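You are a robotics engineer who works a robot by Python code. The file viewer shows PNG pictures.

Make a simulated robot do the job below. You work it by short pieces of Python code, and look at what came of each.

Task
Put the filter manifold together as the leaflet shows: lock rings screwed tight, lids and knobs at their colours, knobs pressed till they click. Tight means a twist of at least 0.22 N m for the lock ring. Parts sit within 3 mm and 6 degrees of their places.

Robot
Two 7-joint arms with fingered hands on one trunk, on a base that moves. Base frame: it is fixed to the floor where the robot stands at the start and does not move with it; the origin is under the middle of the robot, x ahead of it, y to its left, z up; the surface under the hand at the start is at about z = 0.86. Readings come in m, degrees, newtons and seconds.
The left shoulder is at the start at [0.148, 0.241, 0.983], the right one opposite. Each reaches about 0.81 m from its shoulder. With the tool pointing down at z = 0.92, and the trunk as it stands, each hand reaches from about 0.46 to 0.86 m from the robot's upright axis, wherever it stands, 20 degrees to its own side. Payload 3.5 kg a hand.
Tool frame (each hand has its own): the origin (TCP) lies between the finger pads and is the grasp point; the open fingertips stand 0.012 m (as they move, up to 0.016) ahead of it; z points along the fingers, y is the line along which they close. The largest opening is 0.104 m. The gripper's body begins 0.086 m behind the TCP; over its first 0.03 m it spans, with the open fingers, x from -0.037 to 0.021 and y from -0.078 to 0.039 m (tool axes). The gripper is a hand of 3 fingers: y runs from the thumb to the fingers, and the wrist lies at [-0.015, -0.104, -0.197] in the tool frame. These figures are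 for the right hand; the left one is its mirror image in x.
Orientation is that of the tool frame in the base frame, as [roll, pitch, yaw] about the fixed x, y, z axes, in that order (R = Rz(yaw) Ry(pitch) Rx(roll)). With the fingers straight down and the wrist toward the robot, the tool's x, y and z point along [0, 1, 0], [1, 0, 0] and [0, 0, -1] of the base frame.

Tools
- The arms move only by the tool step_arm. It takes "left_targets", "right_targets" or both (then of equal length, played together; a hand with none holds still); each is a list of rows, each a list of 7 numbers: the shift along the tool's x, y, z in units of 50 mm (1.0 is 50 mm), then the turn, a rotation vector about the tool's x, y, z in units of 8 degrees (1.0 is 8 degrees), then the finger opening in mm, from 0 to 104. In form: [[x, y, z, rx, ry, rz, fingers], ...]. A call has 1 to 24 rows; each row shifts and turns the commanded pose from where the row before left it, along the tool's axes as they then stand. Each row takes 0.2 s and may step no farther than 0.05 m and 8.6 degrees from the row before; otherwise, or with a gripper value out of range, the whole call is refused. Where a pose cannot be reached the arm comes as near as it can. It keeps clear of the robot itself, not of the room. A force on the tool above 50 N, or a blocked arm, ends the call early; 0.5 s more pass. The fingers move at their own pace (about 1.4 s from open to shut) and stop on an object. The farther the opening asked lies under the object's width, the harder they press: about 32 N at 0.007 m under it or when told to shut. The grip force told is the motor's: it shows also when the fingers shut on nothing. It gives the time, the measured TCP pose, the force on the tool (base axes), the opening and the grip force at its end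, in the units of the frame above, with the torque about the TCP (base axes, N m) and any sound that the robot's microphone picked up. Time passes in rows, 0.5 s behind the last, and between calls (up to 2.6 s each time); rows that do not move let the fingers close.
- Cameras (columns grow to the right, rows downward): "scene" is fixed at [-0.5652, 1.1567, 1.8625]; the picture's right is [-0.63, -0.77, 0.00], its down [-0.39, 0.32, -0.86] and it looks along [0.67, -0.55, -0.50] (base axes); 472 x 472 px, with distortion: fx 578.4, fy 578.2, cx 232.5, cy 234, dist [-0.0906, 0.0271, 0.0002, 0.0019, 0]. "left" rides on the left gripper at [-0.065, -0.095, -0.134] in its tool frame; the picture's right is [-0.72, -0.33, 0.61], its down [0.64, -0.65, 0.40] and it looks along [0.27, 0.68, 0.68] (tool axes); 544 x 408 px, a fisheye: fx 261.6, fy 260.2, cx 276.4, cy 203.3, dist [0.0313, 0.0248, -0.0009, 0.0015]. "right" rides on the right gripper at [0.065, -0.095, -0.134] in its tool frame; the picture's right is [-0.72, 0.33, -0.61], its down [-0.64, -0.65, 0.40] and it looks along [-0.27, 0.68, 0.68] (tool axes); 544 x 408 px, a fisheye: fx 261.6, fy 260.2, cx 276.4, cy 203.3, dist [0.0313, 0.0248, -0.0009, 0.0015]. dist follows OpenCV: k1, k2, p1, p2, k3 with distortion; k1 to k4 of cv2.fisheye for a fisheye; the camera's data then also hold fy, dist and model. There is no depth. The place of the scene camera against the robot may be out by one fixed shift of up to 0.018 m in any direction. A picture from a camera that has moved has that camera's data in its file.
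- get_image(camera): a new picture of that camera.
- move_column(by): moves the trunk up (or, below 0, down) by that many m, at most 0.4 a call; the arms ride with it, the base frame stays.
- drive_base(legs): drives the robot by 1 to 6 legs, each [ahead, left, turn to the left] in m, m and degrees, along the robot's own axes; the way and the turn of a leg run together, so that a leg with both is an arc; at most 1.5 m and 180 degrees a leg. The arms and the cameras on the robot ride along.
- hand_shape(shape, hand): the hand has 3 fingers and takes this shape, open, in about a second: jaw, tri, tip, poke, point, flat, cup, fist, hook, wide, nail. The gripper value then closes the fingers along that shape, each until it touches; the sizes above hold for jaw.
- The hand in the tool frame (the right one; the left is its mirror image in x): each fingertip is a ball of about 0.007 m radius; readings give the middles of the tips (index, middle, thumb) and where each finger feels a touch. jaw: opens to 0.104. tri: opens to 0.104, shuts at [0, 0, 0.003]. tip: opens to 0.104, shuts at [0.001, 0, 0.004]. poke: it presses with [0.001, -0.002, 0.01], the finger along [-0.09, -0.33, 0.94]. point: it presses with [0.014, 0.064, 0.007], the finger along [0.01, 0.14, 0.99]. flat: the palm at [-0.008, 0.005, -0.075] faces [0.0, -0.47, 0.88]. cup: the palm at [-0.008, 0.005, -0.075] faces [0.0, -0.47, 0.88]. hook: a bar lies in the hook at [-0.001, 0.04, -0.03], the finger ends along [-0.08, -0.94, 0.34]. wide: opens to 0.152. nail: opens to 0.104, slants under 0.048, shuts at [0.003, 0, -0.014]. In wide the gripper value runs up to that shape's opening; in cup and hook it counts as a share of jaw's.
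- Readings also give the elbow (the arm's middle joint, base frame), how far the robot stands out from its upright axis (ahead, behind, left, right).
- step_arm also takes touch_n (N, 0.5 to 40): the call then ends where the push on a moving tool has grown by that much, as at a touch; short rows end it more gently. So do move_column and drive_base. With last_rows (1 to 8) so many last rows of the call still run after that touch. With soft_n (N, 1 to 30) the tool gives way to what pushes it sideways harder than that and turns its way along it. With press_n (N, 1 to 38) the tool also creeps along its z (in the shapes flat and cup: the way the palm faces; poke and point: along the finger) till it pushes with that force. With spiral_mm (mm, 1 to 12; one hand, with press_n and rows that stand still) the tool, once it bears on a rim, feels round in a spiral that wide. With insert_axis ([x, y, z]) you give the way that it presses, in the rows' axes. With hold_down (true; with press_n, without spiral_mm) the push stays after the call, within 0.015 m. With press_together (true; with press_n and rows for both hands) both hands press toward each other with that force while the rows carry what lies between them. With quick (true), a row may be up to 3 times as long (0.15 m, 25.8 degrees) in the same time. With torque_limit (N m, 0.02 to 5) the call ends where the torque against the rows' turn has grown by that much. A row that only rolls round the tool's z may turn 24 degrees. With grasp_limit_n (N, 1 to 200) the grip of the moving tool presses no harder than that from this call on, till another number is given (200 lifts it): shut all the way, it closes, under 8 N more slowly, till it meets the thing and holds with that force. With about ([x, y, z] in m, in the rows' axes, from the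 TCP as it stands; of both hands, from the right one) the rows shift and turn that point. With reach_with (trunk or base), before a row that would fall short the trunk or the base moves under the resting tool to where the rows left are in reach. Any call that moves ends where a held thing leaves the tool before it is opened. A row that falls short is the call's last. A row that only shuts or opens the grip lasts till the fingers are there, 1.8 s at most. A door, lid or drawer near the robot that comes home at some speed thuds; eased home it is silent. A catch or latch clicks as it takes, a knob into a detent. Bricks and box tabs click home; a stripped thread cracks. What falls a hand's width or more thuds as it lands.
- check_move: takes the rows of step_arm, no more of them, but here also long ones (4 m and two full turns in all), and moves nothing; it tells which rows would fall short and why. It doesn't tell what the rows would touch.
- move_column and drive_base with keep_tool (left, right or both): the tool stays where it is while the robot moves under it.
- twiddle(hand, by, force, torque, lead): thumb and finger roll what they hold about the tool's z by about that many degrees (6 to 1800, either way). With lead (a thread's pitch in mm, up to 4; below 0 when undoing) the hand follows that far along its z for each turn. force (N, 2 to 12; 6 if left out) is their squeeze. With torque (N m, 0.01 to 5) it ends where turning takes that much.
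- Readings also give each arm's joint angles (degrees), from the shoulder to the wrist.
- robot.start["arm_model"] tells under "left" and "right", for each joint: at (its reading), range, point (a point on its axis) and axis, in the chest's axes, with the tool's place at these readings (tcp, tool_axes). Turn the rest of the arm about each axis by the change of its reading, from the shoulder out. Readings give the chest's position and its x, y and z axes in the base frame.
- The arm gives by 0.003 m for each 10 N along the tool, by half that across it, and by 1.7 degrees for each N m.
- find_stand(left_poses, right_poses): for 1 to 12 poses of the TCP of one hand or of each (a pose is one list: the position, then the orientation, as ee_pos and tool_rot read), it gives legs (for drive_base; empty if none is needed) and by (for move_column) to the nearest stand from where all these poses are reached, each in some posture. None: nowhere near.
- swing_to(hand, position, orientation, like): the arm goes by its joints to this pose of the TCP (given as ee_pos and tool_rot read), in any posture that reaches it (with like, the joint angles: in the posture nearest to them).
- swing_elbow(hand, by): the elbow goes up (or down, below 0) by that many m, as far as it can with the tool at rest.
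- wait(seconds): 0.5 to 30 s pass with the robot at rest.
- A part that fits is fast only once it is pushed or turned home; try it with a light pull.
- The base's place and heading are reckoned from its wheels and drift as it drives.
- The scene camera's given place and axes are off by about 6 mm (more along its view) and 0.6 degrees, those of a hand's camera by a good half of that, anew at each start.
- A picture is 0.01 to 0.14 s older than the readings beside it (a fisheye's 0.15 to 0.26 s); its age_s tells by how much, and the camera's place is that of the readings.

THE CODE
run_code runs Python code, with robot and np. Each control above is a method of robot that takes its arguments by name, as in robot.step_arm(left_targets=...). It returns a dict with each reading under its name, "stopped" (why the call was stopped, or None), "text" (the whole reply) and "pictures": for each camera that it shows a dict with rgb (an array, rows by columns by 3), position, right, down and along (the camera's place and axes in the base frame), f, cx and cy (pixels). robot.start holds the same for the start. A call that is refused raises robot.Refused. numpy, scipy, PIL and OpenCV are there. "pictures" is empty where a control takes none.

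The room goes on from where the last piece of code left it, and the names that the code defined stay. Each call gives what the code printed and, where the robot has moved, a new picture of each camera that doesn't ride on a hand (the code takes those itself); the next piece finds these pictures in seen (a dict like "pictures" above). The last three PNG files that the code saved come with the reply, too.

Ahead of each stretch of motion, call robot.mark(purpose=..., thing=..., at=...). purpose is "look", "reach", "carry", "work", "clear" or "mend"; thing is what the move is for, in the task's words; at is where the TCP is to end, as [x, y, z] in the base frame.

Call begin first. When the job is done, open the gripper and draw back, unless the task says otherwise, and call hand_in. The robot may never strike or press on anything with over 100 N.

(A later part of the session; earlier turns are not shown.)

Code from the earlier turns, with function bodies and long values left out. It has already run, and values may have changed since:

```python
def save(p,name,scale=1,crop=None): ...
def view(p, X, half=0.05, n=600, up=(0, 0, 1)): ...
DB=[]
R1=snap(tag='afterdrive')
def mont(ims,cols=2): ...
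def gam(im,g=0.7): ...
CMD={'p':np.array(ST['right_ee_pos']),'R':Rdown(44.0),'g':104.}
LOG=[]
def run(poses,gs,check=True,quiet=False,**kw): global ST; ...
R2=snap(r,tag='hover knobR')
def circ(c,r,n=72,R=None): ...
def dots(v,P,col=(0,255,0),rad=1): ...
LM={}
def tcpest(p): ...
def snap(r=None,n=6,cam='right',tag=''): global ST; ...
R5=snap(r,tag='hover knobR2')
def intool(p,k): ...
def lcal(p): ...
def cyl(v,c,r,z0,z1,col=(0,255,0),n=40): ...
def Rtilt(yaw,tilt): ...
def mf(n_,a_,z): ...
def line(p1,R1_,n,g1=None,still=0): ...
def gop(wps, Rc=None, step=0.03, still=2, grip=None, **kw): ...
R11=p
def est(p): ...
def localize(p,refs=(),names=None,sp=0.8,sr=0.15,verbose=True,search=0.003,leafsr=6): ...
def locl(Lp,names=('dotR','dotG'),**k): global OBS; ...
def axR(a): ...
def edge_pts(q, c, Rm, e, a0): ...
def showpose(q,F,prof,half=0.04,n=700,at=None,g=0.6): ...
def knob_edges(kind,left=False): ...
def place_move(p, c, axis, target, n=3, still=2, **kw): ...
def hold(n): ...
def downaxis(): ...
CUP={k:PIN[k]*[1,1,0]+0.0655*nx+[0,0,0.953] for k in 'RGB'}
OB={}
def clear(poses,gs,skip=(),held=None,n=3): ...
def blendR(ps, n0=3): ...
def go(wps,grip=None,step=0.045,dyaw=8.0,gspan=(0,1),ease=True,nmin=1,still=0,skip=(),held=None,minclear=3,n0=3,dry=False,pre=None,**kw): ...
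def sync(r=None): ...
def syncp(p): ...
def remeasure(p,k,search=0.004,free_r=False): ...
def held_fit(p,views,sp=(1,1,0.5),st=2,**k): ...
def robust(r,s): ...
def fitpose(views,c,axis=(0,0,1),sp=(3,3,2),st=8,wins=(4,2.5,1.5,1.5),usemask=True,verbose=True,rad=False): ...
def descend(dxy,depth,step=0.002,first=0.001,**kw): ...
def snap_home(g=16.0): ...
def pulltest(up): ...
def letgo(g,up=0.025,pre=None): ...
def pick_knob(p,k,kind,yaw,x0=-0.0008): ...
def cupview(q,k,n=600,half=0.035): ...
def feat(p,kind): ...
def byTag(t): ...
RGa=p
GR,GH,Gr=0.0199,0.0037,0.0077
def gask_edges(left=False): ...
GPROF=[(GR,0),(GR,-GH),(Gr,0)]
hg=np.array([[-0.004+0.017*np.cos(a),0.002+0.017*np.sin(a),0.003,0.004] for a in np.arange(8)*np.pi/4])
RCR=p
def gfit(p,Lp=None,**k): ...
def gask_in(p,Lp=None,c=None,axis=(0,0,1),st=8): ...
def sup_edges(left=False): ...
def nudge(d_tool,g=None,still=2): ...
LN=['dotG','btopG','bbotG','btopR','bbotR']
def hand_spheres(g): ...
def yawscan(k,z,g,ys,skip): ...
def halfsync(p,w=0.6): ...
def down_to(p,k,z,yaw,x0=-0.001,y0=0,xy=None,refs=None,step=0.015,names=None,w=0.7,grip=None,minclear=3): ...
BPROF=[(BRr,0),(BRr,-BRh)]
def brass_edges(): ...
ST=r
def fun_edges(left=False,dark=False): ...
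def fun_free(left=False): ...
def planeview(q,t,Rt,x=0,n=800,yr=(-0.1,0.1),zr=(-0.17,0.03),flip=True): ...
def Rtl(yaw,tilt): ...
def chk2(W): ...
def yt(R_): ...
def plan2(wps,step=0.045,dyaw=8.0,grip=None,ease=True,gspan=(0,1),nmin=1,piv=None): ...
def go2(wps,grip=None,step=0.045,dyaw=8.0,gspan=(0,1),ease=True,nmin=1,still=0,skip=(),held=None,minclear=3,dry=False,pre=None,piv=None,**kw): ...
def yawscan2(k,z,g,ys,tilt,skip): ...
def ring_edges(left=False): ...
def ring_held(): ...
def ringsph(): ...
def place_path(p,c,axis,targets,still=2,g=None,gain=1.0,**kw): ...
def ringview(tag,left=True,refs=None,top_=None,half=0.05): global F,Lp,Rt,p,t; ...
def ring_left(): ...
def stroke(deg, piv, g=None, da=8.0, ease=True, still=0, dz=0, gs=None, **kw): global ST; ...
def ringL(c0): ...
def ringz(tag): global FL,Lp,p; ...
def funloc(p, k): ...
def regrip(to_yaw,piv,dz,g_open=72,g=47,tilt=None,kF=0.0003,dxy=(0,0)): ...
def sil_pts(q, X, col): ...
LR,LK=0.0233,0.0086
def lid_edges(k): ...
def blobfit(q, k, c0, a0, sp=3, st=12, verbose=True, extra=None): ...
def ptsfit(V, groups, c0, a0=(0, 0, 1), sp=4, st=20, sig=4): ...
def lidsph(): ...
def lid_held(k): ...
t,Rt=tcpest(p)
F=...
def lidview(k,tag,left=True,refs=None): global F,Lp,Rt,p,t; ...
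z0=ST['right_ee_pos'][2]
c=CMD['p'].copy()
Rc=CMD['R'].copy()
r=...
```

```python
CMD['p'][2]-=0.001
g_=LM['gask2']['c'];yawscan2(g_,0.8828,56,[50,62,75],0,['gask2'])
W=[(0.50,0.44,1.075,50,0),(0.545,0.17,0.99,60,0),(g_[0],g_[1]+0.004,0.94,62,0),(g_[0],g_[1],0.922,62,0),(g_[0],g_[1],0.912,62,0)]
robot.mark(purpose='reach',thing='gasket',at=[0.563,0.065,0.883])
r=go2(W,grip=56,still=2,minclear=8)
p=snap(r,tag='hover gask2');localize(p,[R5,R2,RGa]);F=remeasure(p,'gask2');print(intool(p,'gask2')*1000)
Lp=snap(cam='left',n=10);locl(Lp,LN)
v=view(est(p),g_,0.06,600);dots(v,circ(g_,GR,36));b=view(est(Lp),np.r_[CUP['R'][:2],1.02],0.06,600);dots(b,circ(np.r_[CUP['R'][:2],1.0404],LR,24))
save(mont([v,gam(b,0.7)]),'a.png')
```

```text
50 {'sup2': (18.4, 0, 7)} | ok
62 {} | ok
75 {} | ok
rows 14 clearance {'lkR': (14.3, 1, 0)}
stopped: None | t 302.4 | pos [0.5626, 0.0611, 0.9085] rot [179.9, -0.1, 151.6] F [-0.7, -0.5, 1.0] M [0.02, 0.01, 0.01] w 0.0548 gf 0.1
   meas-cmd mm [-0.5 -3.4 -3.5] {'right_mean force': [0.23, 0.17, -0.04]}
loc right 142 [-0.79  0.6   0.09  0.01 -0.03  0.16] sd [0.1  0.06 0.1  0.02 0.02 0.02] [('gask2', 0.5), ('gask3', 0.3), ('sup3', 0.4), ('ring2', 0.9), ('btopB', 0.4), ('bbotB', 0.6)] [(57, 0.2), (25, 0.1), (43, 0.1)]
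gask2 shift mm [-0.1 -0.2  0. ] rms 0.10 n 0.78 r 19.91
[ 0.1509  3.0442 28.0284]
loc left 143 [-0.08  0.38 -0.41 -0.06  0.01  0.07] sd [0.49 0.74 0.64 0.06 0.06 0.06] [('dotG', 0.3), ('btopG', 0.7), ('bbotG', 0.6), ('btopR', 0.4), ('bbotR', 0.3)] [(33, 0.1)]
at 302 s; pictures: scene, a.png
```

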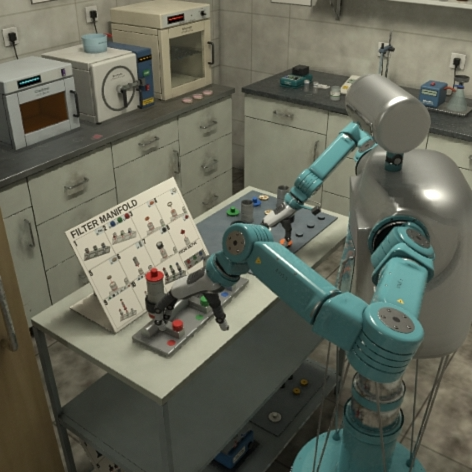

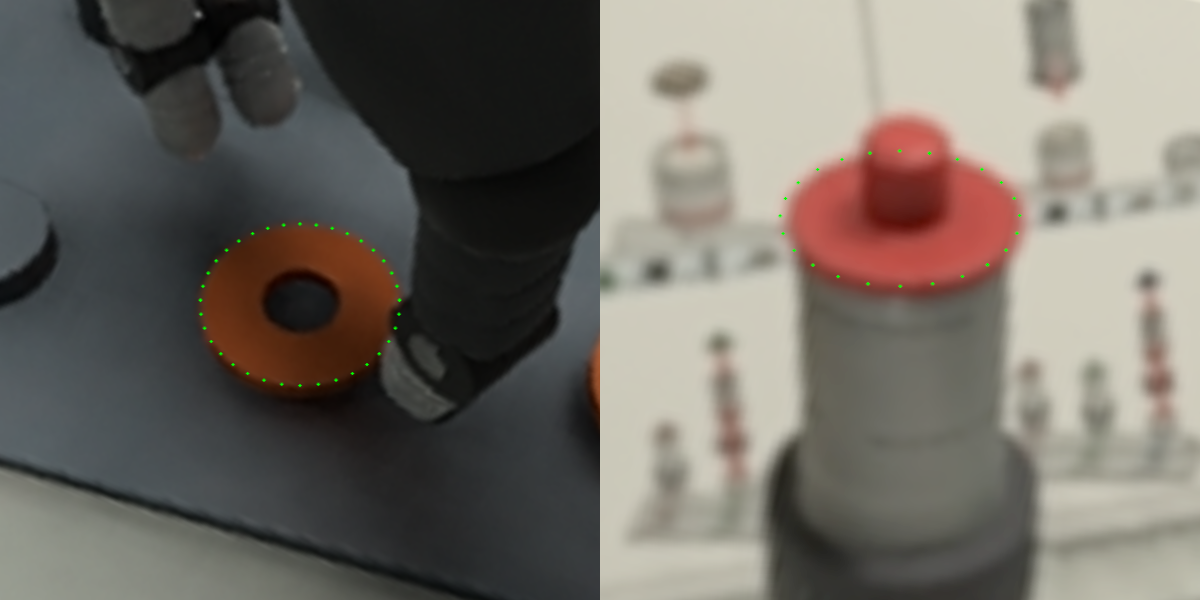

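```python
p,d=down_to(p,'gask2',0.8828,62,x0=-0.0012,y0=0.0008,xy=F['c'][:2],refs=[R5,R2,RGa],w=0.9,grip=54)
v=view(est(p),g_,0.05,600);dots(v,circ(g_,GR,36));save(gam(v,0.7),'a.png')
```

```text
rows 2 clearance {}
stopped: None | t 303.4 | pos [0.5621, 0.0647, 0.885] rot [179.9, -0.1, 151.6] F [0.3, 0.3, 0.0] M [0.0, -0.01, 0.01] w 0.0536 gf 0.1
   meas-cmd mm [0.6 0.5 2.2] {'right_mean force': [0.24, -0.15, 0.41]}
loc right 144 [-1.04 -0.17 -1.37 -0.04 -0.01  0.16] sd [0.1  0.06 0.09 0.02 0.02 0.02] [('gask2', 0.5), ('gask3', 0.4), ('sup3', 0.4), ('btopB', 0.6), ('bbotB', 0.5)] [(53, 0.2), (25, 0.2), (37, 0.1)]
part in tool (mm) [-1.8  0.7  0.8]
at 303 s; pictures: scene, a.png
```

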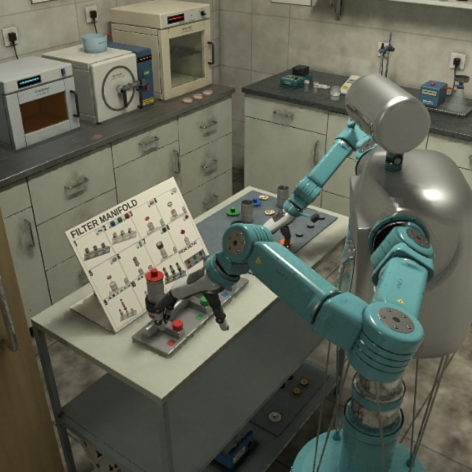

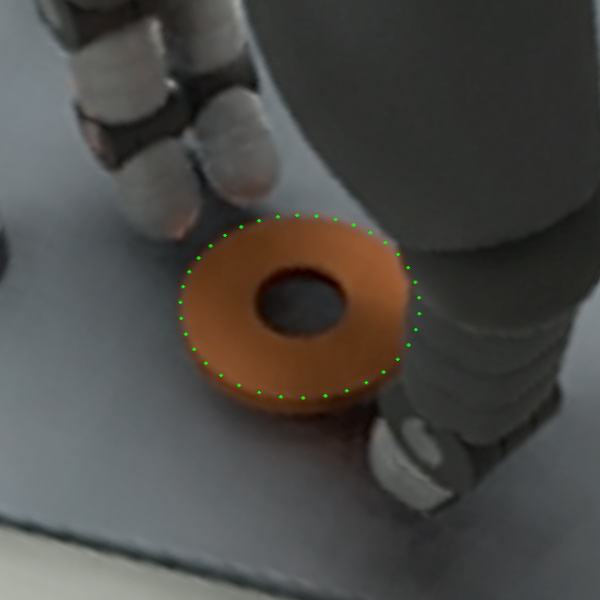

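```python
c=CMD['p'].copy();Rc=CMD['R'].copy()
r=run([(c,Rc)]*6,[48.,43.5,39.5,36.,32.,32.],check=False)
T=np.array(r.get('right_touch',[]));print(T)
LM['gask2']['alive']=False
p=snap(r,tag='grip gask2');localize(p,[R5,R2,RGa])
F=fitpose([(est(p),gask_edges(),0.4)],LM['gask2']['c'],sp=(2,2,1),st=4,usemask=False)
t,Rt=tcpest(p);HELD=((F['c']-t)@Rt,F['R'][:,2]@Rt);print(HELD)
save(showpose(est(p),F,GPROF,0.04,600)['rgb'],'a.png')
```

```text
stopped: None | t 305.4 | pos [0.5608, 0.065, 0.8852] rot [179.8, -0.1, 151.6] F [0.7, 0.7, 2.6] M [-0.02, 0.02, 0.02] w 0.0365 gf 4.9
   meas-cmd mm [-0.7  0.8  2.4] {'right_mean force': [0.04, 0.49, 1.91], 'right_touch': [[0.0043, 0.0206, 0.0055], [-0.0101, 0.0201, 0.0045], [0.0003, -0.0175, 0.0054]]}
[[ 0.0043  0.0206  0.0055]
 [-0.0101  0.0201  0.0045]
 [ 0.0003 -0.0175  0.0054]]
loc right 145 [ 0.27  0.29 -0.06 -0.11 -0.01  0.1 ] sd [0.12 0.07 0.1  0.02 0.02 0.02] [('gask3', 0.2), ('sup3', 0.4), ('btopB', 0.5), ('bbotB', 0.4)] [(54, 0.2), (25, 0.2), (37, 0.1)]
fit c [0.5646 0.0651 0.8806] axis [-0.0038 -0.016   0.9999] tilt 0.9 dr 0.00 sd [0.56 0.39 0.8  1.16 0.74] [(17, 0.1), (15, 0.18), (20, 0.09), (8, 0.47)]
(array([-0.0033,  0.0015,  0.0045]), array([-0.0035, -0.014 , -0.9999]))
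at 305 s; pictures: scene, a.png
```

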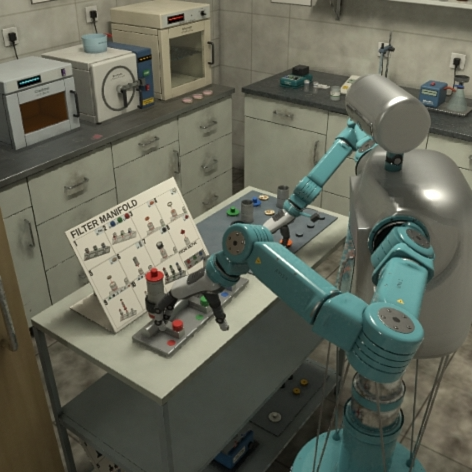

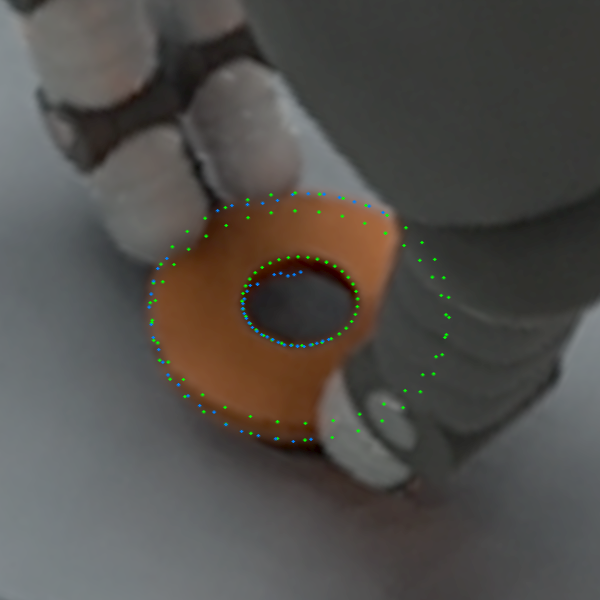

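```python
robot.mark(purpose='carry',thing='gasket',at=[0.527,0.431,0.966])
c=CMD['p'].copy();Rc=CMD['R'].copy()
r=run([(c+[0,0,0.003],Rc),(c+[0,0,0.009],Rc),(c+[0,0,0.018],Rc),(c+[0,0,0.024],Rc),(c+[0,0,0.024],Rc)],[32.]*5,check=False)
p=snap(r,tag='lift gask2');t,Rt=tcpest(p)
F=gfit(p,sp=(1.5,1.5,1.5),st=4);print((F['c']-t)@Rt*1000,F['R'][:,2]@Rt)
save(showpose(est(p),F,GPROF,0.04,600)['rgb'],'a.png')
```

```text
stopped: stopped in row 4 (right hand): the held thing left the tool; the commanded pose is now the measured one | t 306.6 | pos [0.562, 0.0649, 0.8973] rot [179.9, -0.1, 151.6] F [0.6, -0.7, -0.9] M [0.0, 0.01, 0.0] w 0.0323 gf 0.1
   meas-cmd mm [ 0.5  0.7 -9.5] {'stopped in row 4 (right hand)': 'the held thing left the tool; the commanded pose is now the measured one'}
fit c [0.5656 0.0647 0.8928] axis [-0.0029 -0.0163  0.9999] tilt 1.0 dr -0.00 sd [1.5 1.5 1.5 4.  4. ] []
[-3.2515  1.4946  4.5347] [-0.0035 -0.014  -0.9999]
at 307 s; pictures: scene, a.png
```

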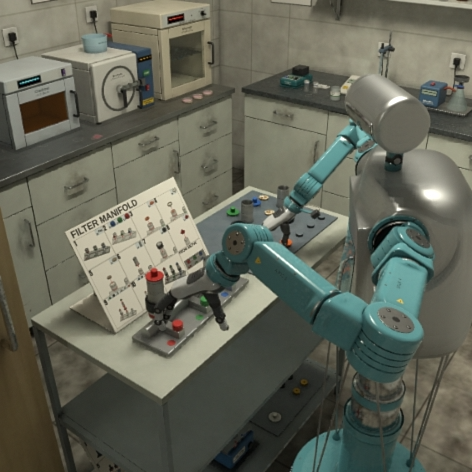

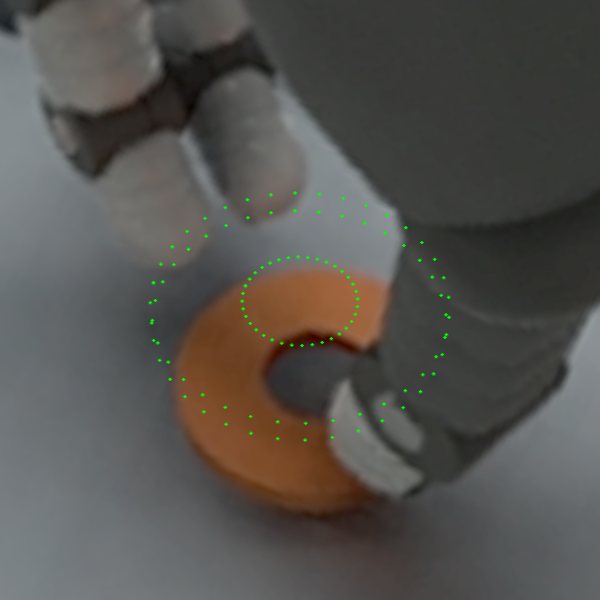

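```python
localize(p,[R5,R2,RGa]);F=fitpose([(est(p),gask_edges(),0.4)],LM['gask2']['c']+[0.001,0.0005,0],sp=(3,3,0.3),st=3,usemask=False)
t,Rt=tcpest(p);print(t,(F['c']-t)@Rt*1000)
LM['gask2']['c']=F['c'].copy()
for q in DB[40:66]:
    if q.get('cam')=='right': print(q['id'],q.get('tag'),tcpest(q)[0],q['tips'][:,1].round(4))
import re
for s in LOG:
    m=re.search(r'right_ee_pos: (.*)',s);tt=re.search(r'right_touch: (.*)',s);gf=re.search(r'right_gripper_force: (.*)',s);w=re.search(r'right_grip_width: (.*)',s);ck=float(re.search(r'clock: (.*)',s).group(1))
    if tt and 0.03<float(w.group(1))<0.0395 and ck<150: print(ck,m.group(1),w.group(1),gf.group(1),tt.group(1))
```

```text
loc right 146 [-1.54 -1.43  2.27 -0.09 -0.09  0.1 ] sd [0.12 0.07 0.1  0.02 0.02 0.02] [('gask3', 0.1), ('sup3', 0.4), ('btopB', 0.5), ('bbotB', 0.5)] [(56, 0.2), (25, 0.2), (39, 0.1)]
fit c [0.564  0.0604 0.8805] axis [ 0.0029 -0.011   0.9999] tilt 0.7 dr 0.00 sd [0.21 0.18 0.3  1.08 0.72] [(20, 0.09), (15, 0.19), (18, 0.14), (4, 0.47)]
[0.5605 0.0635 0.8996] [-4.6081 -1.0494 19.0672]
40 above pinB [0.5035 0.2931 0.9285] [ 0.0179  0.0172 -0.0169]
41 on pinB [0.5029 0.2921 0.9221] [ 0.0179  0.0168 -0.0176]
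42 on pinB 2 [0.5032 0.2925 0.9219] [ 0.0172  0.0168 -0.0178]
43 on pinB 3 [0.5024 0.2909 0.9129] [ 0.0182  0.0164 -0.0165]
44 hover gask1 [0.5494 0.1364 0.9155] [ 0.0358  0.0349 -0.0356]
45 at gask1 [0.5482 0.1355 0.8821] [ 0.0358  0.0349 -0.0356]
46 grip gask1 [0.548  0.1353 0.8819] [ 0.0245  0.0263 -0.023 ]
47 hover cupR [0.4804 0.5487 0.9877] [ 0.0245  0.0263 -0.0234]
49 above cupR [0.4847 0.5523 0.9713] [ 0.0229  0.0263 -0.0234]
51 at cupR [0.4841 0.5524 0.9656] [ 0.0229  0.0263 -0.0234]
53 released gaskR [0.4841 0.5522 0.9655] [ 0.0296  0.0295 -0.0299]
55 pressed gaskR [0.4886 0.5528 0.9635] [ 0.0113  0.0109 -0.012 ]
57 hover sup1 [0.6319 0.153  0.9356] [ 0.0378  0.0383 -0.0386]
59 at sup1 [0.635  0.1585 0.9042] [ 0.0378  0.0383 -0.0386]
60 at sup1 b [0.6331 0.1567 0.8993] [ 0.0347  0.0346 -0.0353]
61 grip sup1 [0.633  0.1568 0.9004] [ 0.0277  0.029  -0.0281]
62 hover supR [0.489  0.5512 0.998 ] [ 0.0286  0.029  -0.027 ]
64 above supR [0.487  0.5503 0.9805] [ 0.0286  0.029  -0.027 ]
65 at supR [0.4864 0.5517 0.9642] [ 0.0286  0.0293 -0.027 ]
31.3 [0.4765, 0.4702, 0.8909] 0.0356 0.0 [-, -, [0.0022, -0.0406, -0.0105]]
106.3 [0.5479, 0.1355, 0.8816] 0.0329 9.9 [[0.0037, 0.019, 0.0041], [-0.0102, 0.0205, 0.0041], [-0.0002, -0.0175, 0.0031]]
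109.8 [0.4803, 0.5484, 0.9871] 0.0335 8.5 [[0.0042, 0.0193, 0.0034], [-0.0111, 0.0205, 0.0043], [-0.0014, -0.0164, 0.003]]
111.3 [0.4843, 0.5514, 0.971] 0.0333 4.7 [[0.0035, 0.0188, 0.0039], [-0.0101, 0.0195, 0.0037], [-0.0011, -0.0169, 0.0032]]
112.8 [0.4835, 0.5529, 0.9662] 0.0328 3.1 [[0.0037, 0.0188, 0.0038], [-0.0082, 0.0215, 0.0065], [-0.0008, -0.0186, 0.0037]]
146.1 [0.7011, -0.0569, 0.858] 0.0335 5.0 [[0.0025, 0.0166, -0.0108], -, [0.0018, -0.0189, -0.0129]]
at 307 s; pictures: none, as the robot has not moved
```

```python
robot.mark(purpose='mend',thing='gasket',at=[0.563,0.060,0.882])
LM['gask2']['alive']=True;syncp(p);g_=F['c'].copy();pg=np.array([-0.0015,0.001,0])
r=go2([(g_[0],g_[1],0.897,62,0),(g_[0],g_[1],0.8815,62,0)],piv=pg,step=0.006,skip=['gask2'],still=2,grip=54,gspan=(0,0.3),pre=[42,50])
p=snap(r,tag='at gask2 b');localize(p,[R5,R2,RGa]);F=remeasure(p,'gask2');t,Rt=tcpest(p);print(t,(F['c']-t)@Rt*1000)
v=view(est(p),g_,0.05,600);dots(v,circ(F['c'],GR,36));save(gam(v,0.7),'a.png')
```

```text
rows 5 clearance {}
stopped: None | t 309.1 | pos [0.5621, 0.0589, 0.8798] rot [179.8, -0.1, 152.1] F [-0.9, -0.4, 0.7] M [-0.03, -0.01, 0.01] w 0.0524 gf 0.1
   meas-cmd mm [-0.1 -1.3 -1.7] {'right_mean force': [0.11, 0.63, 0.2]}
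loc right 147 [ 0.21  0.58 -0.74 -0.13  0.02  0.11] sd [0.13 0.07 0.1  0.02 0.02 0.02] [('gask3', 0.2), ('sup3', 0.5), ('btopB', 0.5), ('bbotB', 0.5)] [(49, 0.1), (26, 0.1), (35, 0.1)]
not seen gask2
Traceback (most recent call last):
  File "code163", line 4, in <module>
    p=snap(r,tag='at gask2 b');localize(p,[R5,R2,RGa]);F=remeasure(p,'gask2');t,Rt=tcpest(p);print(t,(F['c']-t)@Rt*1000)
                                                                                                      ~^^^^^
TypeError: 'NoneType' object is not subscriptable
at 309 s; pictures: scene
```

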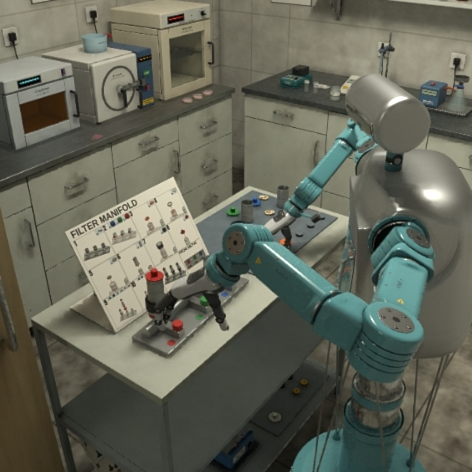

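```python
F=fitpose([(est(p),gask_edges(),0.4)],g_,sp=(2,2,0.3),st=3,usemask=False);t,Rt=tcpest(p);print(t,(F['c']-t)@Rt*1000)
save(showpose(est(p),F,GPROF,0.04,600)['rgb'],'a.png')
```

```text
fit c [0.5641 0.0603 0.8805] axis [ 0.0071 -0.0201  0.9998] tilt 1.2 dr 0.00 sd [0.23 0.2  0.29 0.93 0.63] [(21, 0.2), (13, 0.39), (20, 0.11), (15, 0.33)]
[0.5623 0.0595 0.8791] [-1.2274  1.5899 -1.3953]
at 309 s; pictures: a.png
```

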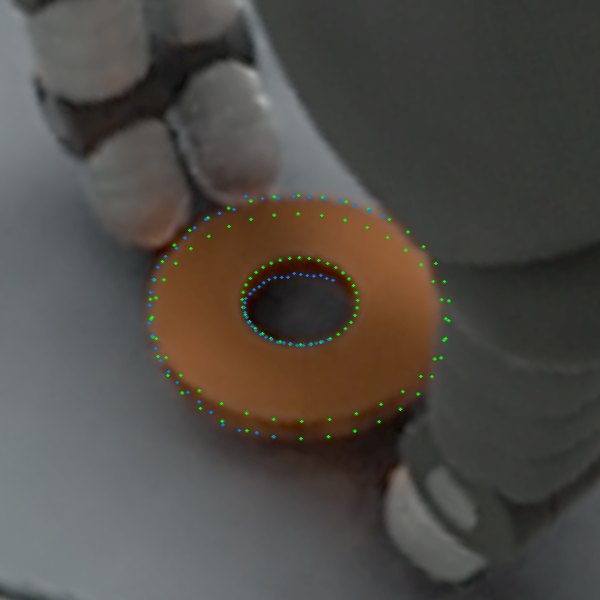

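```python
c=CMD['p']+[0,0,0.0026];Rc=CMD['R'].copy()
r=run([(c,Rc)]*3,[49.,45.,45.],check=False)
p=snap(r,tag='at gask2 c');localize(p,[R5,R2,RGa]);t,Rt=tcpest(p);print(t,(F['c']-t)@Rt*1000)
```

```text
stopped: None | t 310.2 | pos [0.5626, 0.0602, 0.8828] rot [179.8, -0.1, 152.1] F [0.6, -0.8, -0.9] M [0.0, 0.04, 0.0] w 0.0439 gf 0.0
   meas-cmd mm [ 0.4  0.  -1.3] {'right_mean force': [-0.05, -0.07, -0.08]}
loc right 148 [-0.13 -0.34 -0.91 -0.14  0.    0.06] sd [0.13 0.07 0.1  0.02 0.02 0.02] [('gask3', 0.2), ('sup3', 0.5), ('btopB', 0.6), ('bbotB', 0.3)] [(53, 0.1), (27, 0.2), (36, 0.1)]
[0.5625 0.0599 0.8819] [-1.2687  1.1748  1.4284]
at 310 s; pictures: scene
```

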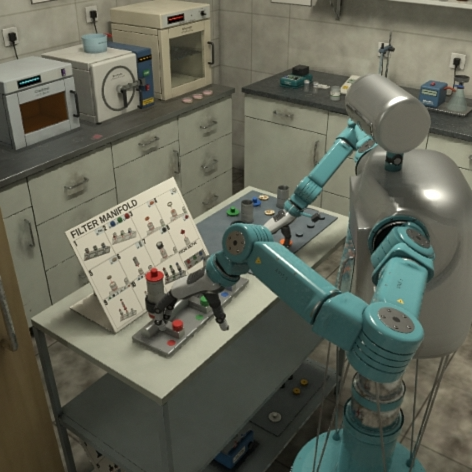

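```python
r=run([(c,Rc)]*4,[40.,36.,32.,32.],check=False)
LM['gask2']['alive']=False
p=snap(r,tag='grip gask2 b');localize(p,[R5,R2,RGa])
F=fitpose([(est(p),gask_edges(),0.4)],F['c'],sp=(2,2,1),st=4,usemask=False)
t,Rt=tcpest(p);HELD=((F['c']-t)@Rt,F['R'][:,2]@Rt);print(HELD,t)
save(showpose(est(p),F,GPROF,0.04,600)['rgb'],'a.png')
for y in [20,35,50,62,75]: yawscan2(CUP['G'],0.966,44,[y],0,['cupG'])
```

```text
stopped: None | t 311.9 | pos [0.5626, 0.0602, 0.8828] rot [179.8, -0.1, 152.1] F [0.1, 1.8, 0.2] M [-0.04, 0.0, 0.0] w 0.0331 gf 6.7
   meas-cmd mm [ 0.4  0.  -1.3] {'right_mean force': [0.05, 0.15, 0.28], 'right_touch': [[0.0043, 0.0172, 0.0037], [-0.0105, 0.0191, 0.0046], [-0.0006, -0.0193, 0.0027]]}
loc right 149 [-0.15 -0.29 -1.01 -0.13  0.02  0.08] sd [0.13 0.07 0.1  0.02 0.02 0.02] [('gask3', 0.2), ('sup3', 0.3), ('btopB', 0.6), ('bbotB', 0.4)] [(53, 0.1), (27, 0.1), (36, 0.1)]
fit c [0.5668 0.0588 0.8807] axis [ 0.0199 -0.0072  0.9998] tilt 1.2 dr 0.00 sd [0.57 0.4  0.8  1.15 0.82] [(13, 0.21), (15, 0.17), (20, 0.1), (10, 0.4)]
(array([-0.0044,  0.0011,  0.0011]), array([-0.02  ,  0.0042, -0.9998])) [0.5625 0.0599 0.8818]
20 {} | ok
35 {} | ok
50 {} | ok
62 {} | ok
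75 {} | ok
at 312 s; pictures: scene, a.png
```

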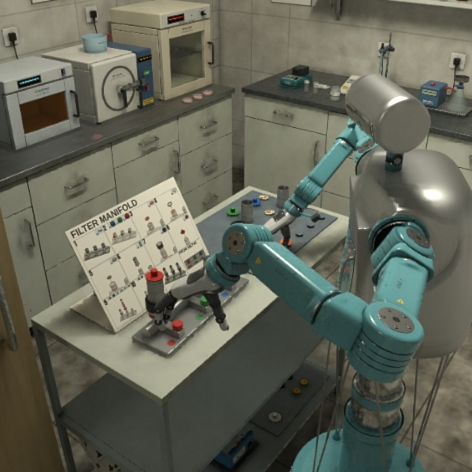

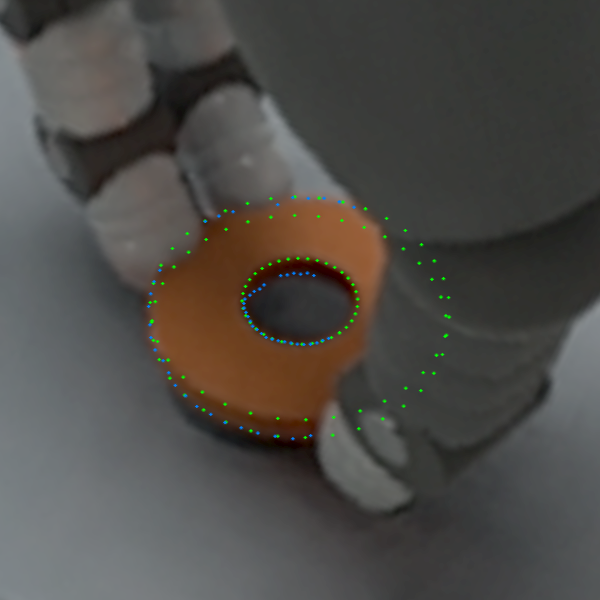

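```python
OB.pop('gask2',None);syncp(p);c=F['c'];G_=np.r_[CUP['G'][:2],0.9555]
W=[(c[0],c[1],0.905,62,0),(c[0]-0.005,c[1]+0.05,0.975,62,0),(0.54,0.30,1.005,62,0),(G_[0]+0.002,G_[1]-0.022,1.0,62,0),(G_[0],G_[1],0.986,62,0),(G_[0],G_[1],0.9745,62,0)]
robot.mark(purpose='carry',thing='gasket',at=[0.524,0.432,0.966])
r=go2(W,piv=HELD[0],held=hg,still=2);print(r.get('right_touch'))
p=snap(r,tag='gask over G');localize(p,[R11,R1,RCR]);t,Rt=tcpest(p)
F=gfit(p,sp=(1.5,1.5,0.7),st=3);print((F['c']-t)@Rt*1000,F['R'][:,2]@Rt,'off',(F['c']-G_)*1000)
Lp=snap(cam='left',n=10);locl(Lp,LN)
ims=[]
for q in (p,Lp):
    a=showpose(est(q),F,GPROF,0.045,600,at=F['c']-[0,0,0.01]);dots(a,circ(G_,0.0243,36),(255,0,0));ims+=[a,gam(view(est(q),F['c']-[0,0,0.01],0.045,600),0.6)]
save(mont(ims),'a.png')
```

```text
rows 12 clearance {'cupG': (9.1, 11, 0)}
stopped: None | t 315.2 | pos [0.5223, 0.4331, 0.978] rot [179.8, 0.0, 151.6] F [-0.1, 0.5, -0.2] M [0.0, 0.0, 0.02] w 0.0318 gf 3.6
   meas-cmd mm [-0.6  0.7  2.4] {'right_mean force': [-0.09, -0.19, 0.24], 'right_touch': [[0.0039, 0.0181, 0.0041], [-0.0104, 0.0193, 0.0034], [-0.0003, -0.0181, 0.0027]]}
[[0.0039, 0.0181, 0.0041], [-0.0104, 0.0193, 0.0034], [-0.0003, -0.0181, 0.0027]]
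loc right 150 [-0.76 -0.14 -0.87 -0.12  0.17  0.05] sd [0.07 0.07 0.13 0.03 0.04 0.02] [('dotG', 0.4), ('dotB', 0.5), ('btopR', 0.4), ('bbotR', 0.8), ('btopG', 1.8), ('bbotG', 1.3)] [(9, 0.4), (29, 0.2)]
fit c [0.5259 0.4315 0.9757] axis [-0.0157  0.0194  0.9997] tilt 1.4 dr 0.00 sd [0.44 0.31 0.61 1.14 0.85] [(15, 0.38), (14, 0.07), (20, 0.11), (9, 0.49)]
[-4.5917  0.7592  1.387 ] [ 0.0246  0.0099 -0.9996] off [-1.2909  0.1254 20.2382]
loc left 151 [-0.09  0.42 -0.2  -0.04  0.02  0.04] sd [0.51 0.74 0.65 0.06 0.06 0.06] [('dotG', 0.3), ('btopG', 0.6), ('bbotG', 0.6), ('btopR', 0.4), ('bbotR', 0.4)] [(25, 0.1)]
at 315 s; pictures: scene, a.png
```

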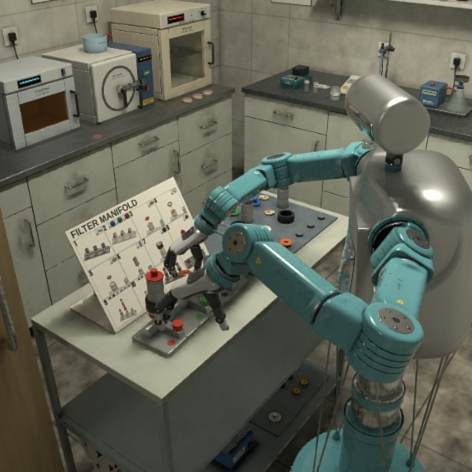

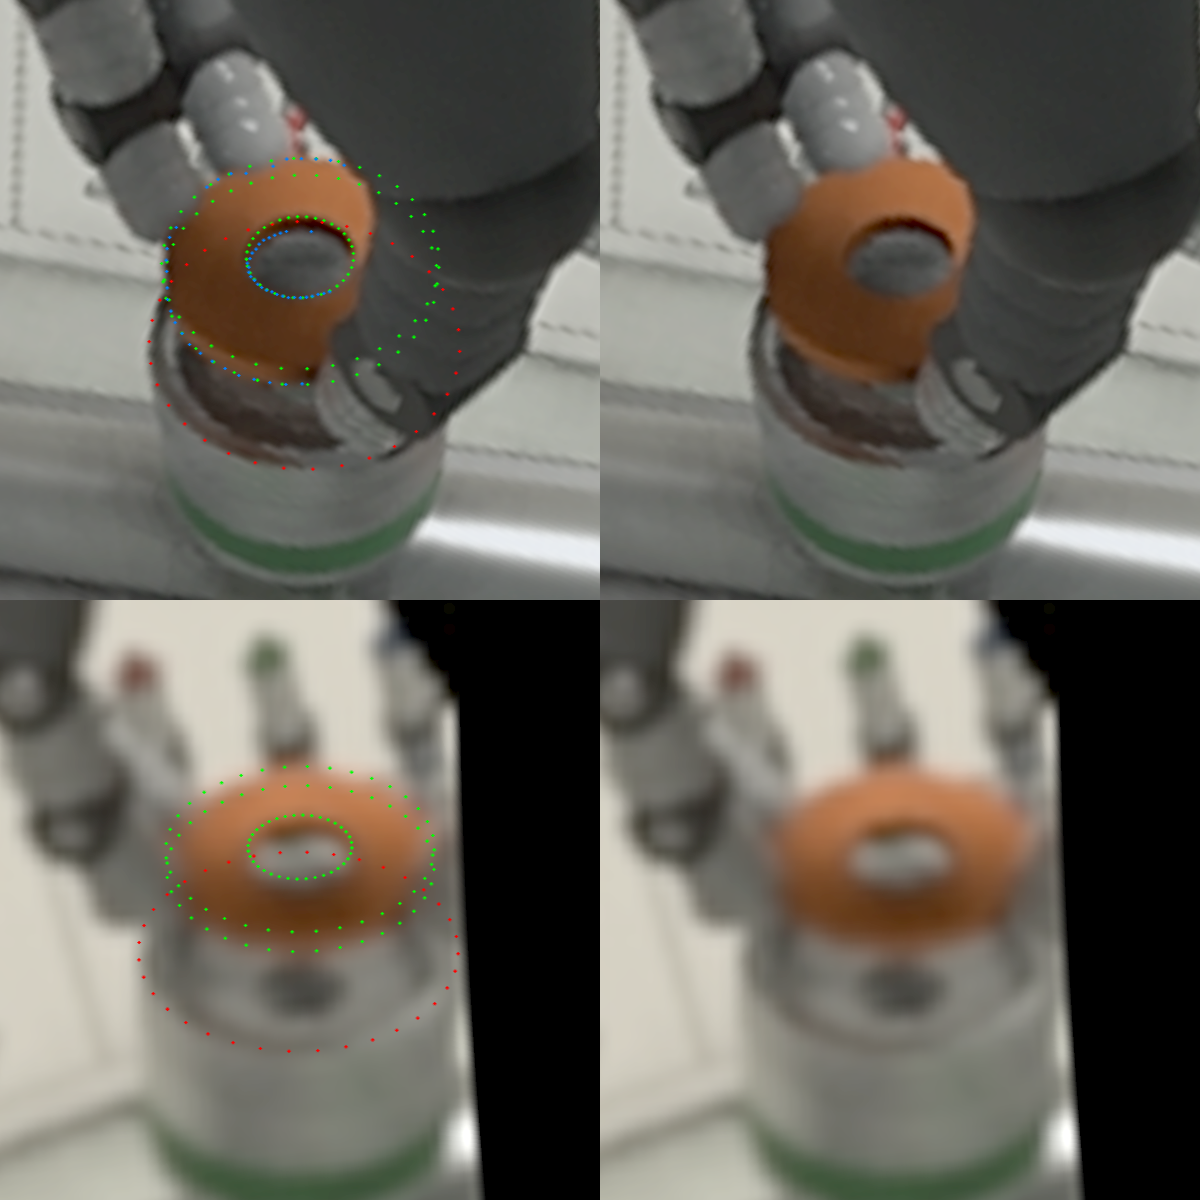

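```python
HELD=((F['c']-t)@Rt,F['R'][:,2]@Rt);c=F['c']
r=place_path(p,c,[0,0,1],[(np.r_[G_[:2],z],1) for z in (c[2]-0.003,c[2]-0.007,c[2]-0.0105)],still=2)
p=snap(r,tag='gask at G');localize(p,[R11,R1,RCR]);t,Rt=tcpest(p)
F=gfit(p,sp=(1,1,0.5),st=3);print(t,(F['c']-t)@Rt*1000,F['R'][:,2]@Rt,'off',(F['c']-G_)*1000)
Lp=snap(cam='left',n=10);locl(Lp,LN)
ims=[]
for q in (p,Lp):
    a=showpose(est(q),F,GPROF,0.04,600,at=F['c']-[0,0,0.005]);dots(a,circ(G_,0.0243,36),(255,0,0));ims+=[a,gam(view(est(q),F['c']-[0,0,0.005],0.04,600),0.6)]
save(mont(ims),'a.png')
```

```text
stopped: None | t 316.7 | pos [0.5254, 0.4341, 0.9653] rot [179.7, -0.1, 151.7] F [0.9, -0.2, 2.7] M [0.05, -0.08, -0.03] w 0.0317 gf 2.5
   meas-cmd mm [1.3 1.8 0.2] {'right_mean force': [0.57, -0.62, 2.57], 'right_touch': [[0.0038, 0.0175, 0.0042], [-0.0086, 0.0201, 0.0086], [-0.0012, -0.0206, 0.0038]]}
loc right 152 [-0.32 -0.87  0.76 -0.1   0.08 -0.07] sd [0.06 0.06 0.11 0.03 0.03 0.02] [('dotG', 0.7), ('dotB', 0.6), ('btopR', 0.6), ('bbotR', 0.8), ('btopG', 1.5), ('bbotG', 1.4)] [(10, 0.3), (31, 0.2)]
fit c [0.5293 0.4308 0.9645] axis [-0.0412  0.0184  0.999 ] tilt 2.6 dr 0.00 sd [0.32 0.24 0.44 1.08 0.82] [(16, 0.18), (15, 0.1), (20, 0.1), (7, 0.48)]
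[0.5251 0.4332 0.9661] [-4.8948 -0.1198  1.5746] [ 0.0471 -0.0003 -0.9989] off [ 2.1018 -0.5256  8.9709]
loc left 153 [ 0.12  0.2  -0.28 -0.03  0.01  0.04] sd [0.51 0.72 0.64 0.06 0.06 0.06] [('dotG', 0.4), ('btopG', 0.6), ('bbotG', 0.5), ('btopR', 0.4), ('bbotR', 0.3)] [(24, 0.1)]
at 317 s; pictures: scene, a.png
```

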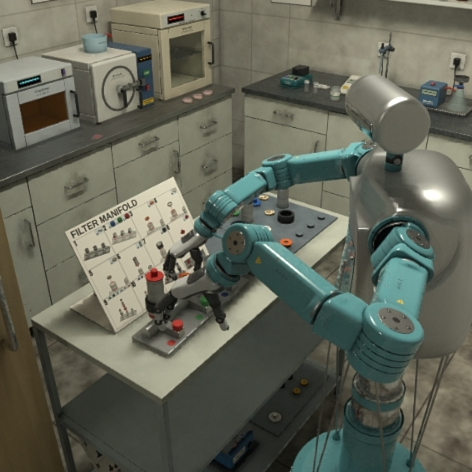

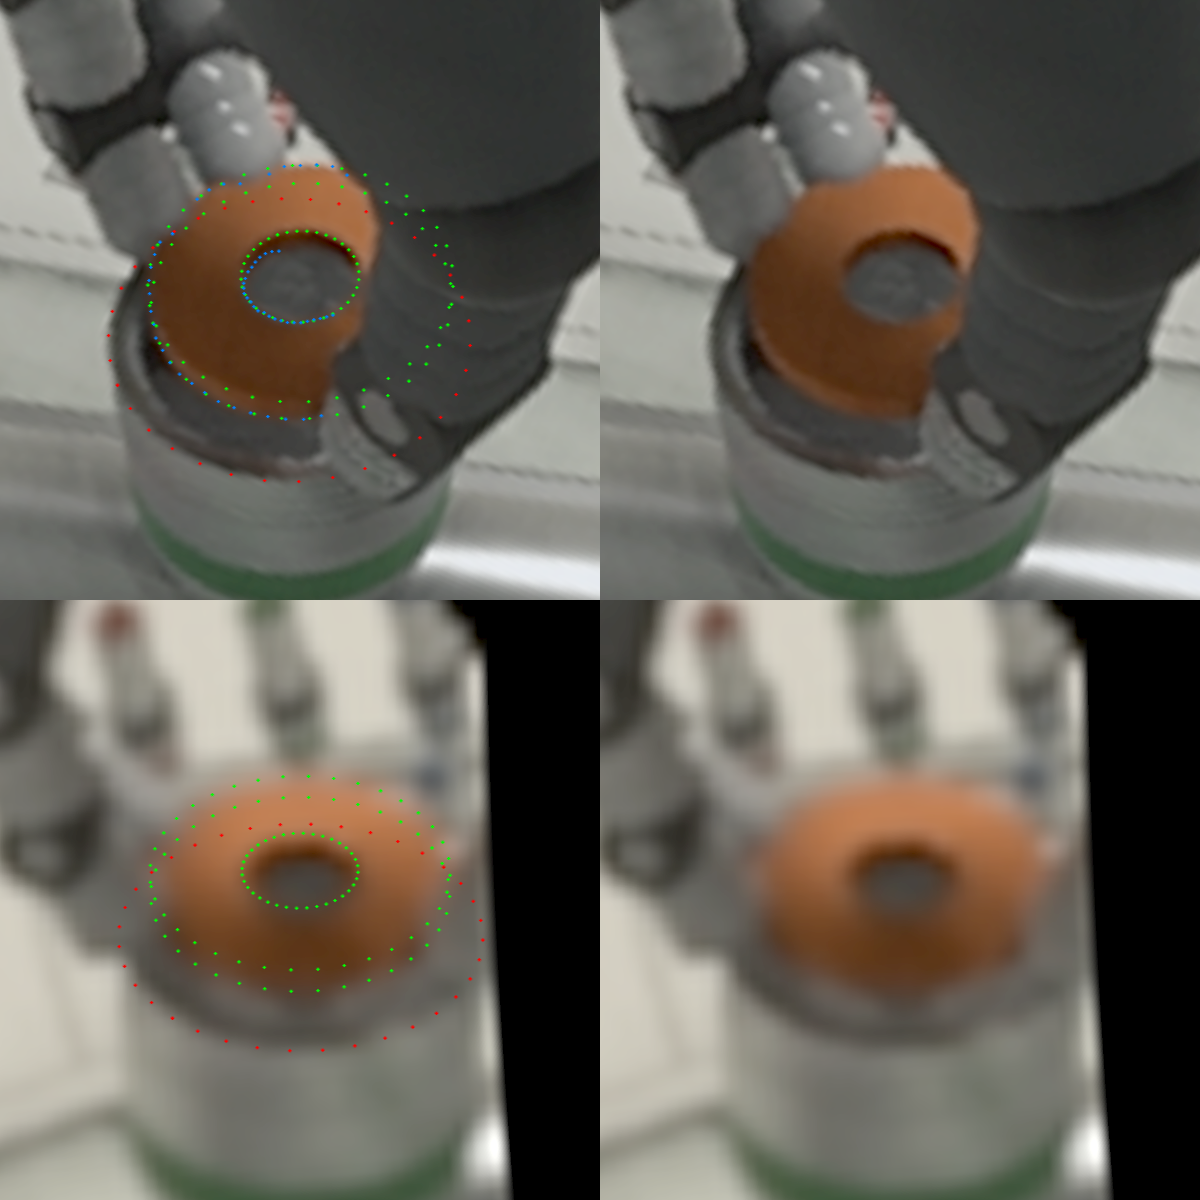

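```python
HELD=((F['c']-t)@Rt,F['R'][:,2]@Rt)
c=CMD['p']+[-0.0023,0.0004,0.0012];Rc=CMD['R'].copy()
r=run([(c,Rc)]*3,[32.]*3,check=False)
p=snap(r,tag='gask at G2');localize(p,[R11,R1,RCR]);t,Rt=tcpest(p)
F=gfit(p,sp=(1,1,0.5),st=3);print(t,(F['c']-t)@Rt*1000,F['R'][:,2]@Rt,'off',(F['c']-G_)*1000)
Lp=snap(cam='left',n=10);locl(Lp,LN)
ims=[]
for q in (p,Lp):
    a=showpose(est(q),F,GPROF,0.04,600,at=F['c']-[0,0,0.005]);dots(a,circ(G_,0.0243,36),(255,0,0));ims+=[a]
save(mont(ims),'a.png')
```

```text
stopped: None | t 317.8 | pos [0.5218, 0.4327, 0.9672] rot [180.0, -0.1, 151.7] F [-0.7, -0.3, 0.9] M [0.04, -0.02, 0.01] w 0.0323 gf 2.8
   meas-cmd mm [-0.  -0.   0.9] {'right_mean force': [-0.04, -0.26, 1.08], 'right_touch': [[0.0029, 0.0171, 0.0031], [-0.0094, 0.02, 0.0084], [-0.0009, -0.0194, 0.0031]]}
loc right 154 [ 0.91  1.07 -0.53  0.05  0.01 -0.04] sd [0.06 0.06 0.11 0.03 0.03 0.02] [('dotG', 0.4), ('dotB', 0.6), ('btopR', 0.6), ('bbotR', 0.9), ('btopG', 1.6), ('bbotG', 1.5)] [(9, 0.3), (31, 0.2)]
fit c [0.5274 0.4315 0.9652] axis [0.0099 0.0281 0.9996] tilt 1.7 dr -0.00 sd [0.33 0.24 0.45 1.15 0.78] [(17, 0.34), (15, 0.18), (20, 0.11), (3, 0.58)]
[0.5227 0.4338 0.9667] [-5.1937  0.2698  1.4813] [ 0.0069  0.0302 -0.9995] off [0.1769 0.214  9.6734]
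loc left 155 [ 0.05  0.28 -0.38 -0.04  0.02  0.06] sd [0.51 0.73 0.65 0.06 0.06 0.06] [('dotG', 0.3), ('btopG', 0.6), ('bbotG', 0.5), ('btopR', 0.5), ('bbotR', 0.4)] [(24, 0.1)]
at 318 s; pictures: scene, a.png
```

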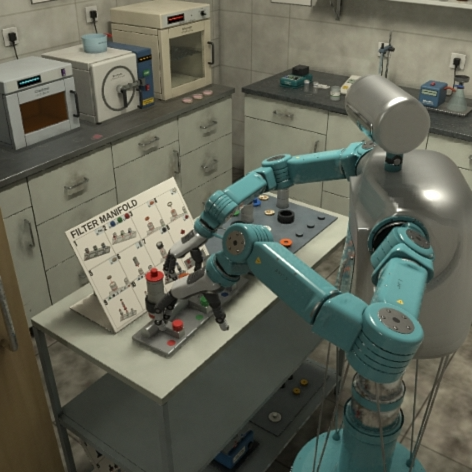

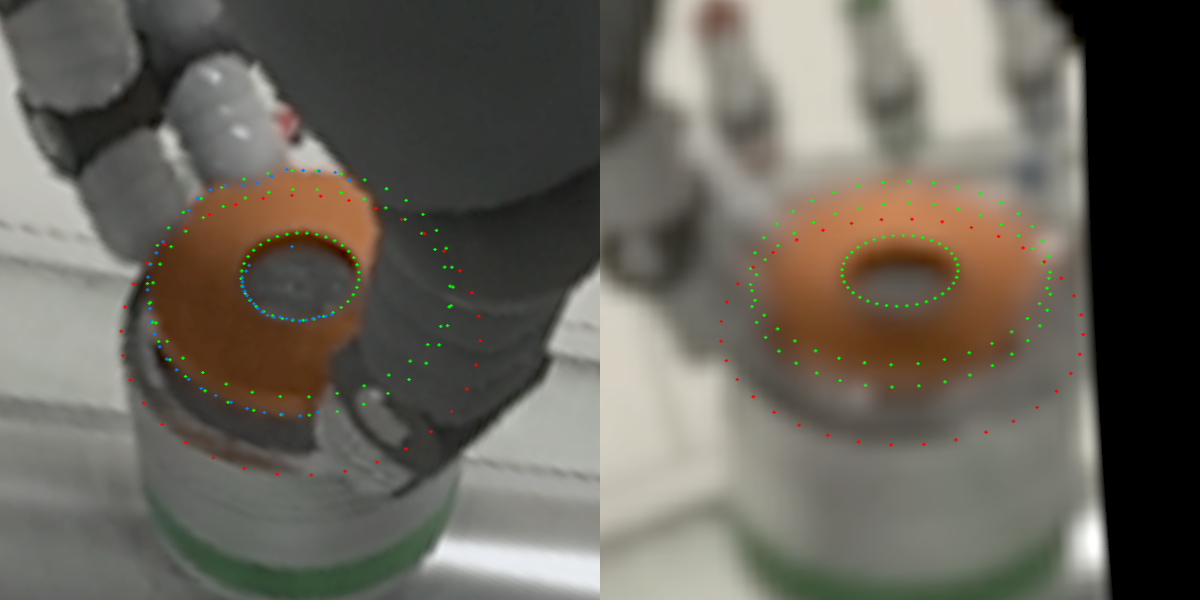

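```python
c=CMD['p'].copy();Rc=CMD['R'].copy()
r=run([(c,Rc),(c+[0,0,0.002],Rc),(c+[0,0,0.010],Rc),(c+[0,0,0.012],Rc),(c+[0,0,0.012],Rc)],[46.]*5,check=False)
p=snap(r,tag='released gaskG');localize(p,[R11,R1,RCR]);Lp=snap(cam='left',n=10);locl(Lp,LN)
F=gask_in(p,Lp,c=G_-[0,0,0.003]);print('off',(F['c']-G_)*1000)
ims=[]
for q in (p,Lp):
    a=showpose(est(q),F,GPROF,0.04,600,at=G_);dots(a,circ(G_,0.0243,36),(255,0,0));ims+=[a,gam(view(est(q),G_,0.04,600),0.6)]
save(mont(ims),'a.png')
```

```text
stopped: None | t 319.7 | pos [0.5234, 0.4337, 0.979] rot [180.0, -0.1, 151.7] F [0.1, 0.3, 0.5] M [-0.03, 0.03, -0.01] w 0.0448 gf 0.0
   meas-cmd mm [1.6 1.  0.7] {}
loc right 156 [-0.56  0.06 -2.73  0.06  0.01 -0.04] sd [0.07 0.07 0.13 0.04 0.03 0.02] [('dotG', 0.4), ('dotB', 0.8), ('btopR', 0.5), ('bbotR', 1.0), ('btopG', 1.5), ('bbotG', 1.6)] [(9, 0.3), (28, 0.2)]
loc left 157 [-0.1   0.09 -0.33 -0.04  0.01  0.07] sd [0.51 0.72 0.64 0.06 0.06 0.06] [('dotG', 0.3), ('btopG', 0.6), ('bbotG', 0.6), ('btopR', 0.4), ('bbotR', 0.3)] [(25, 0.1)]
fit c [0.5266 0.4313 0.9525] axis [-0.0093 -0.0134  0.9999] tilt 0.9 dr -0.00 sd [0.39 0.22 0.58 1.02 0.86] [(22, 0.19), (26, 0.1), (23, 0.1), (30, 0.1), (26, 0.1)]
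off [-0.5795 -0.0686 -2.9875]
at 320 s; pictures: scene, a.png
```

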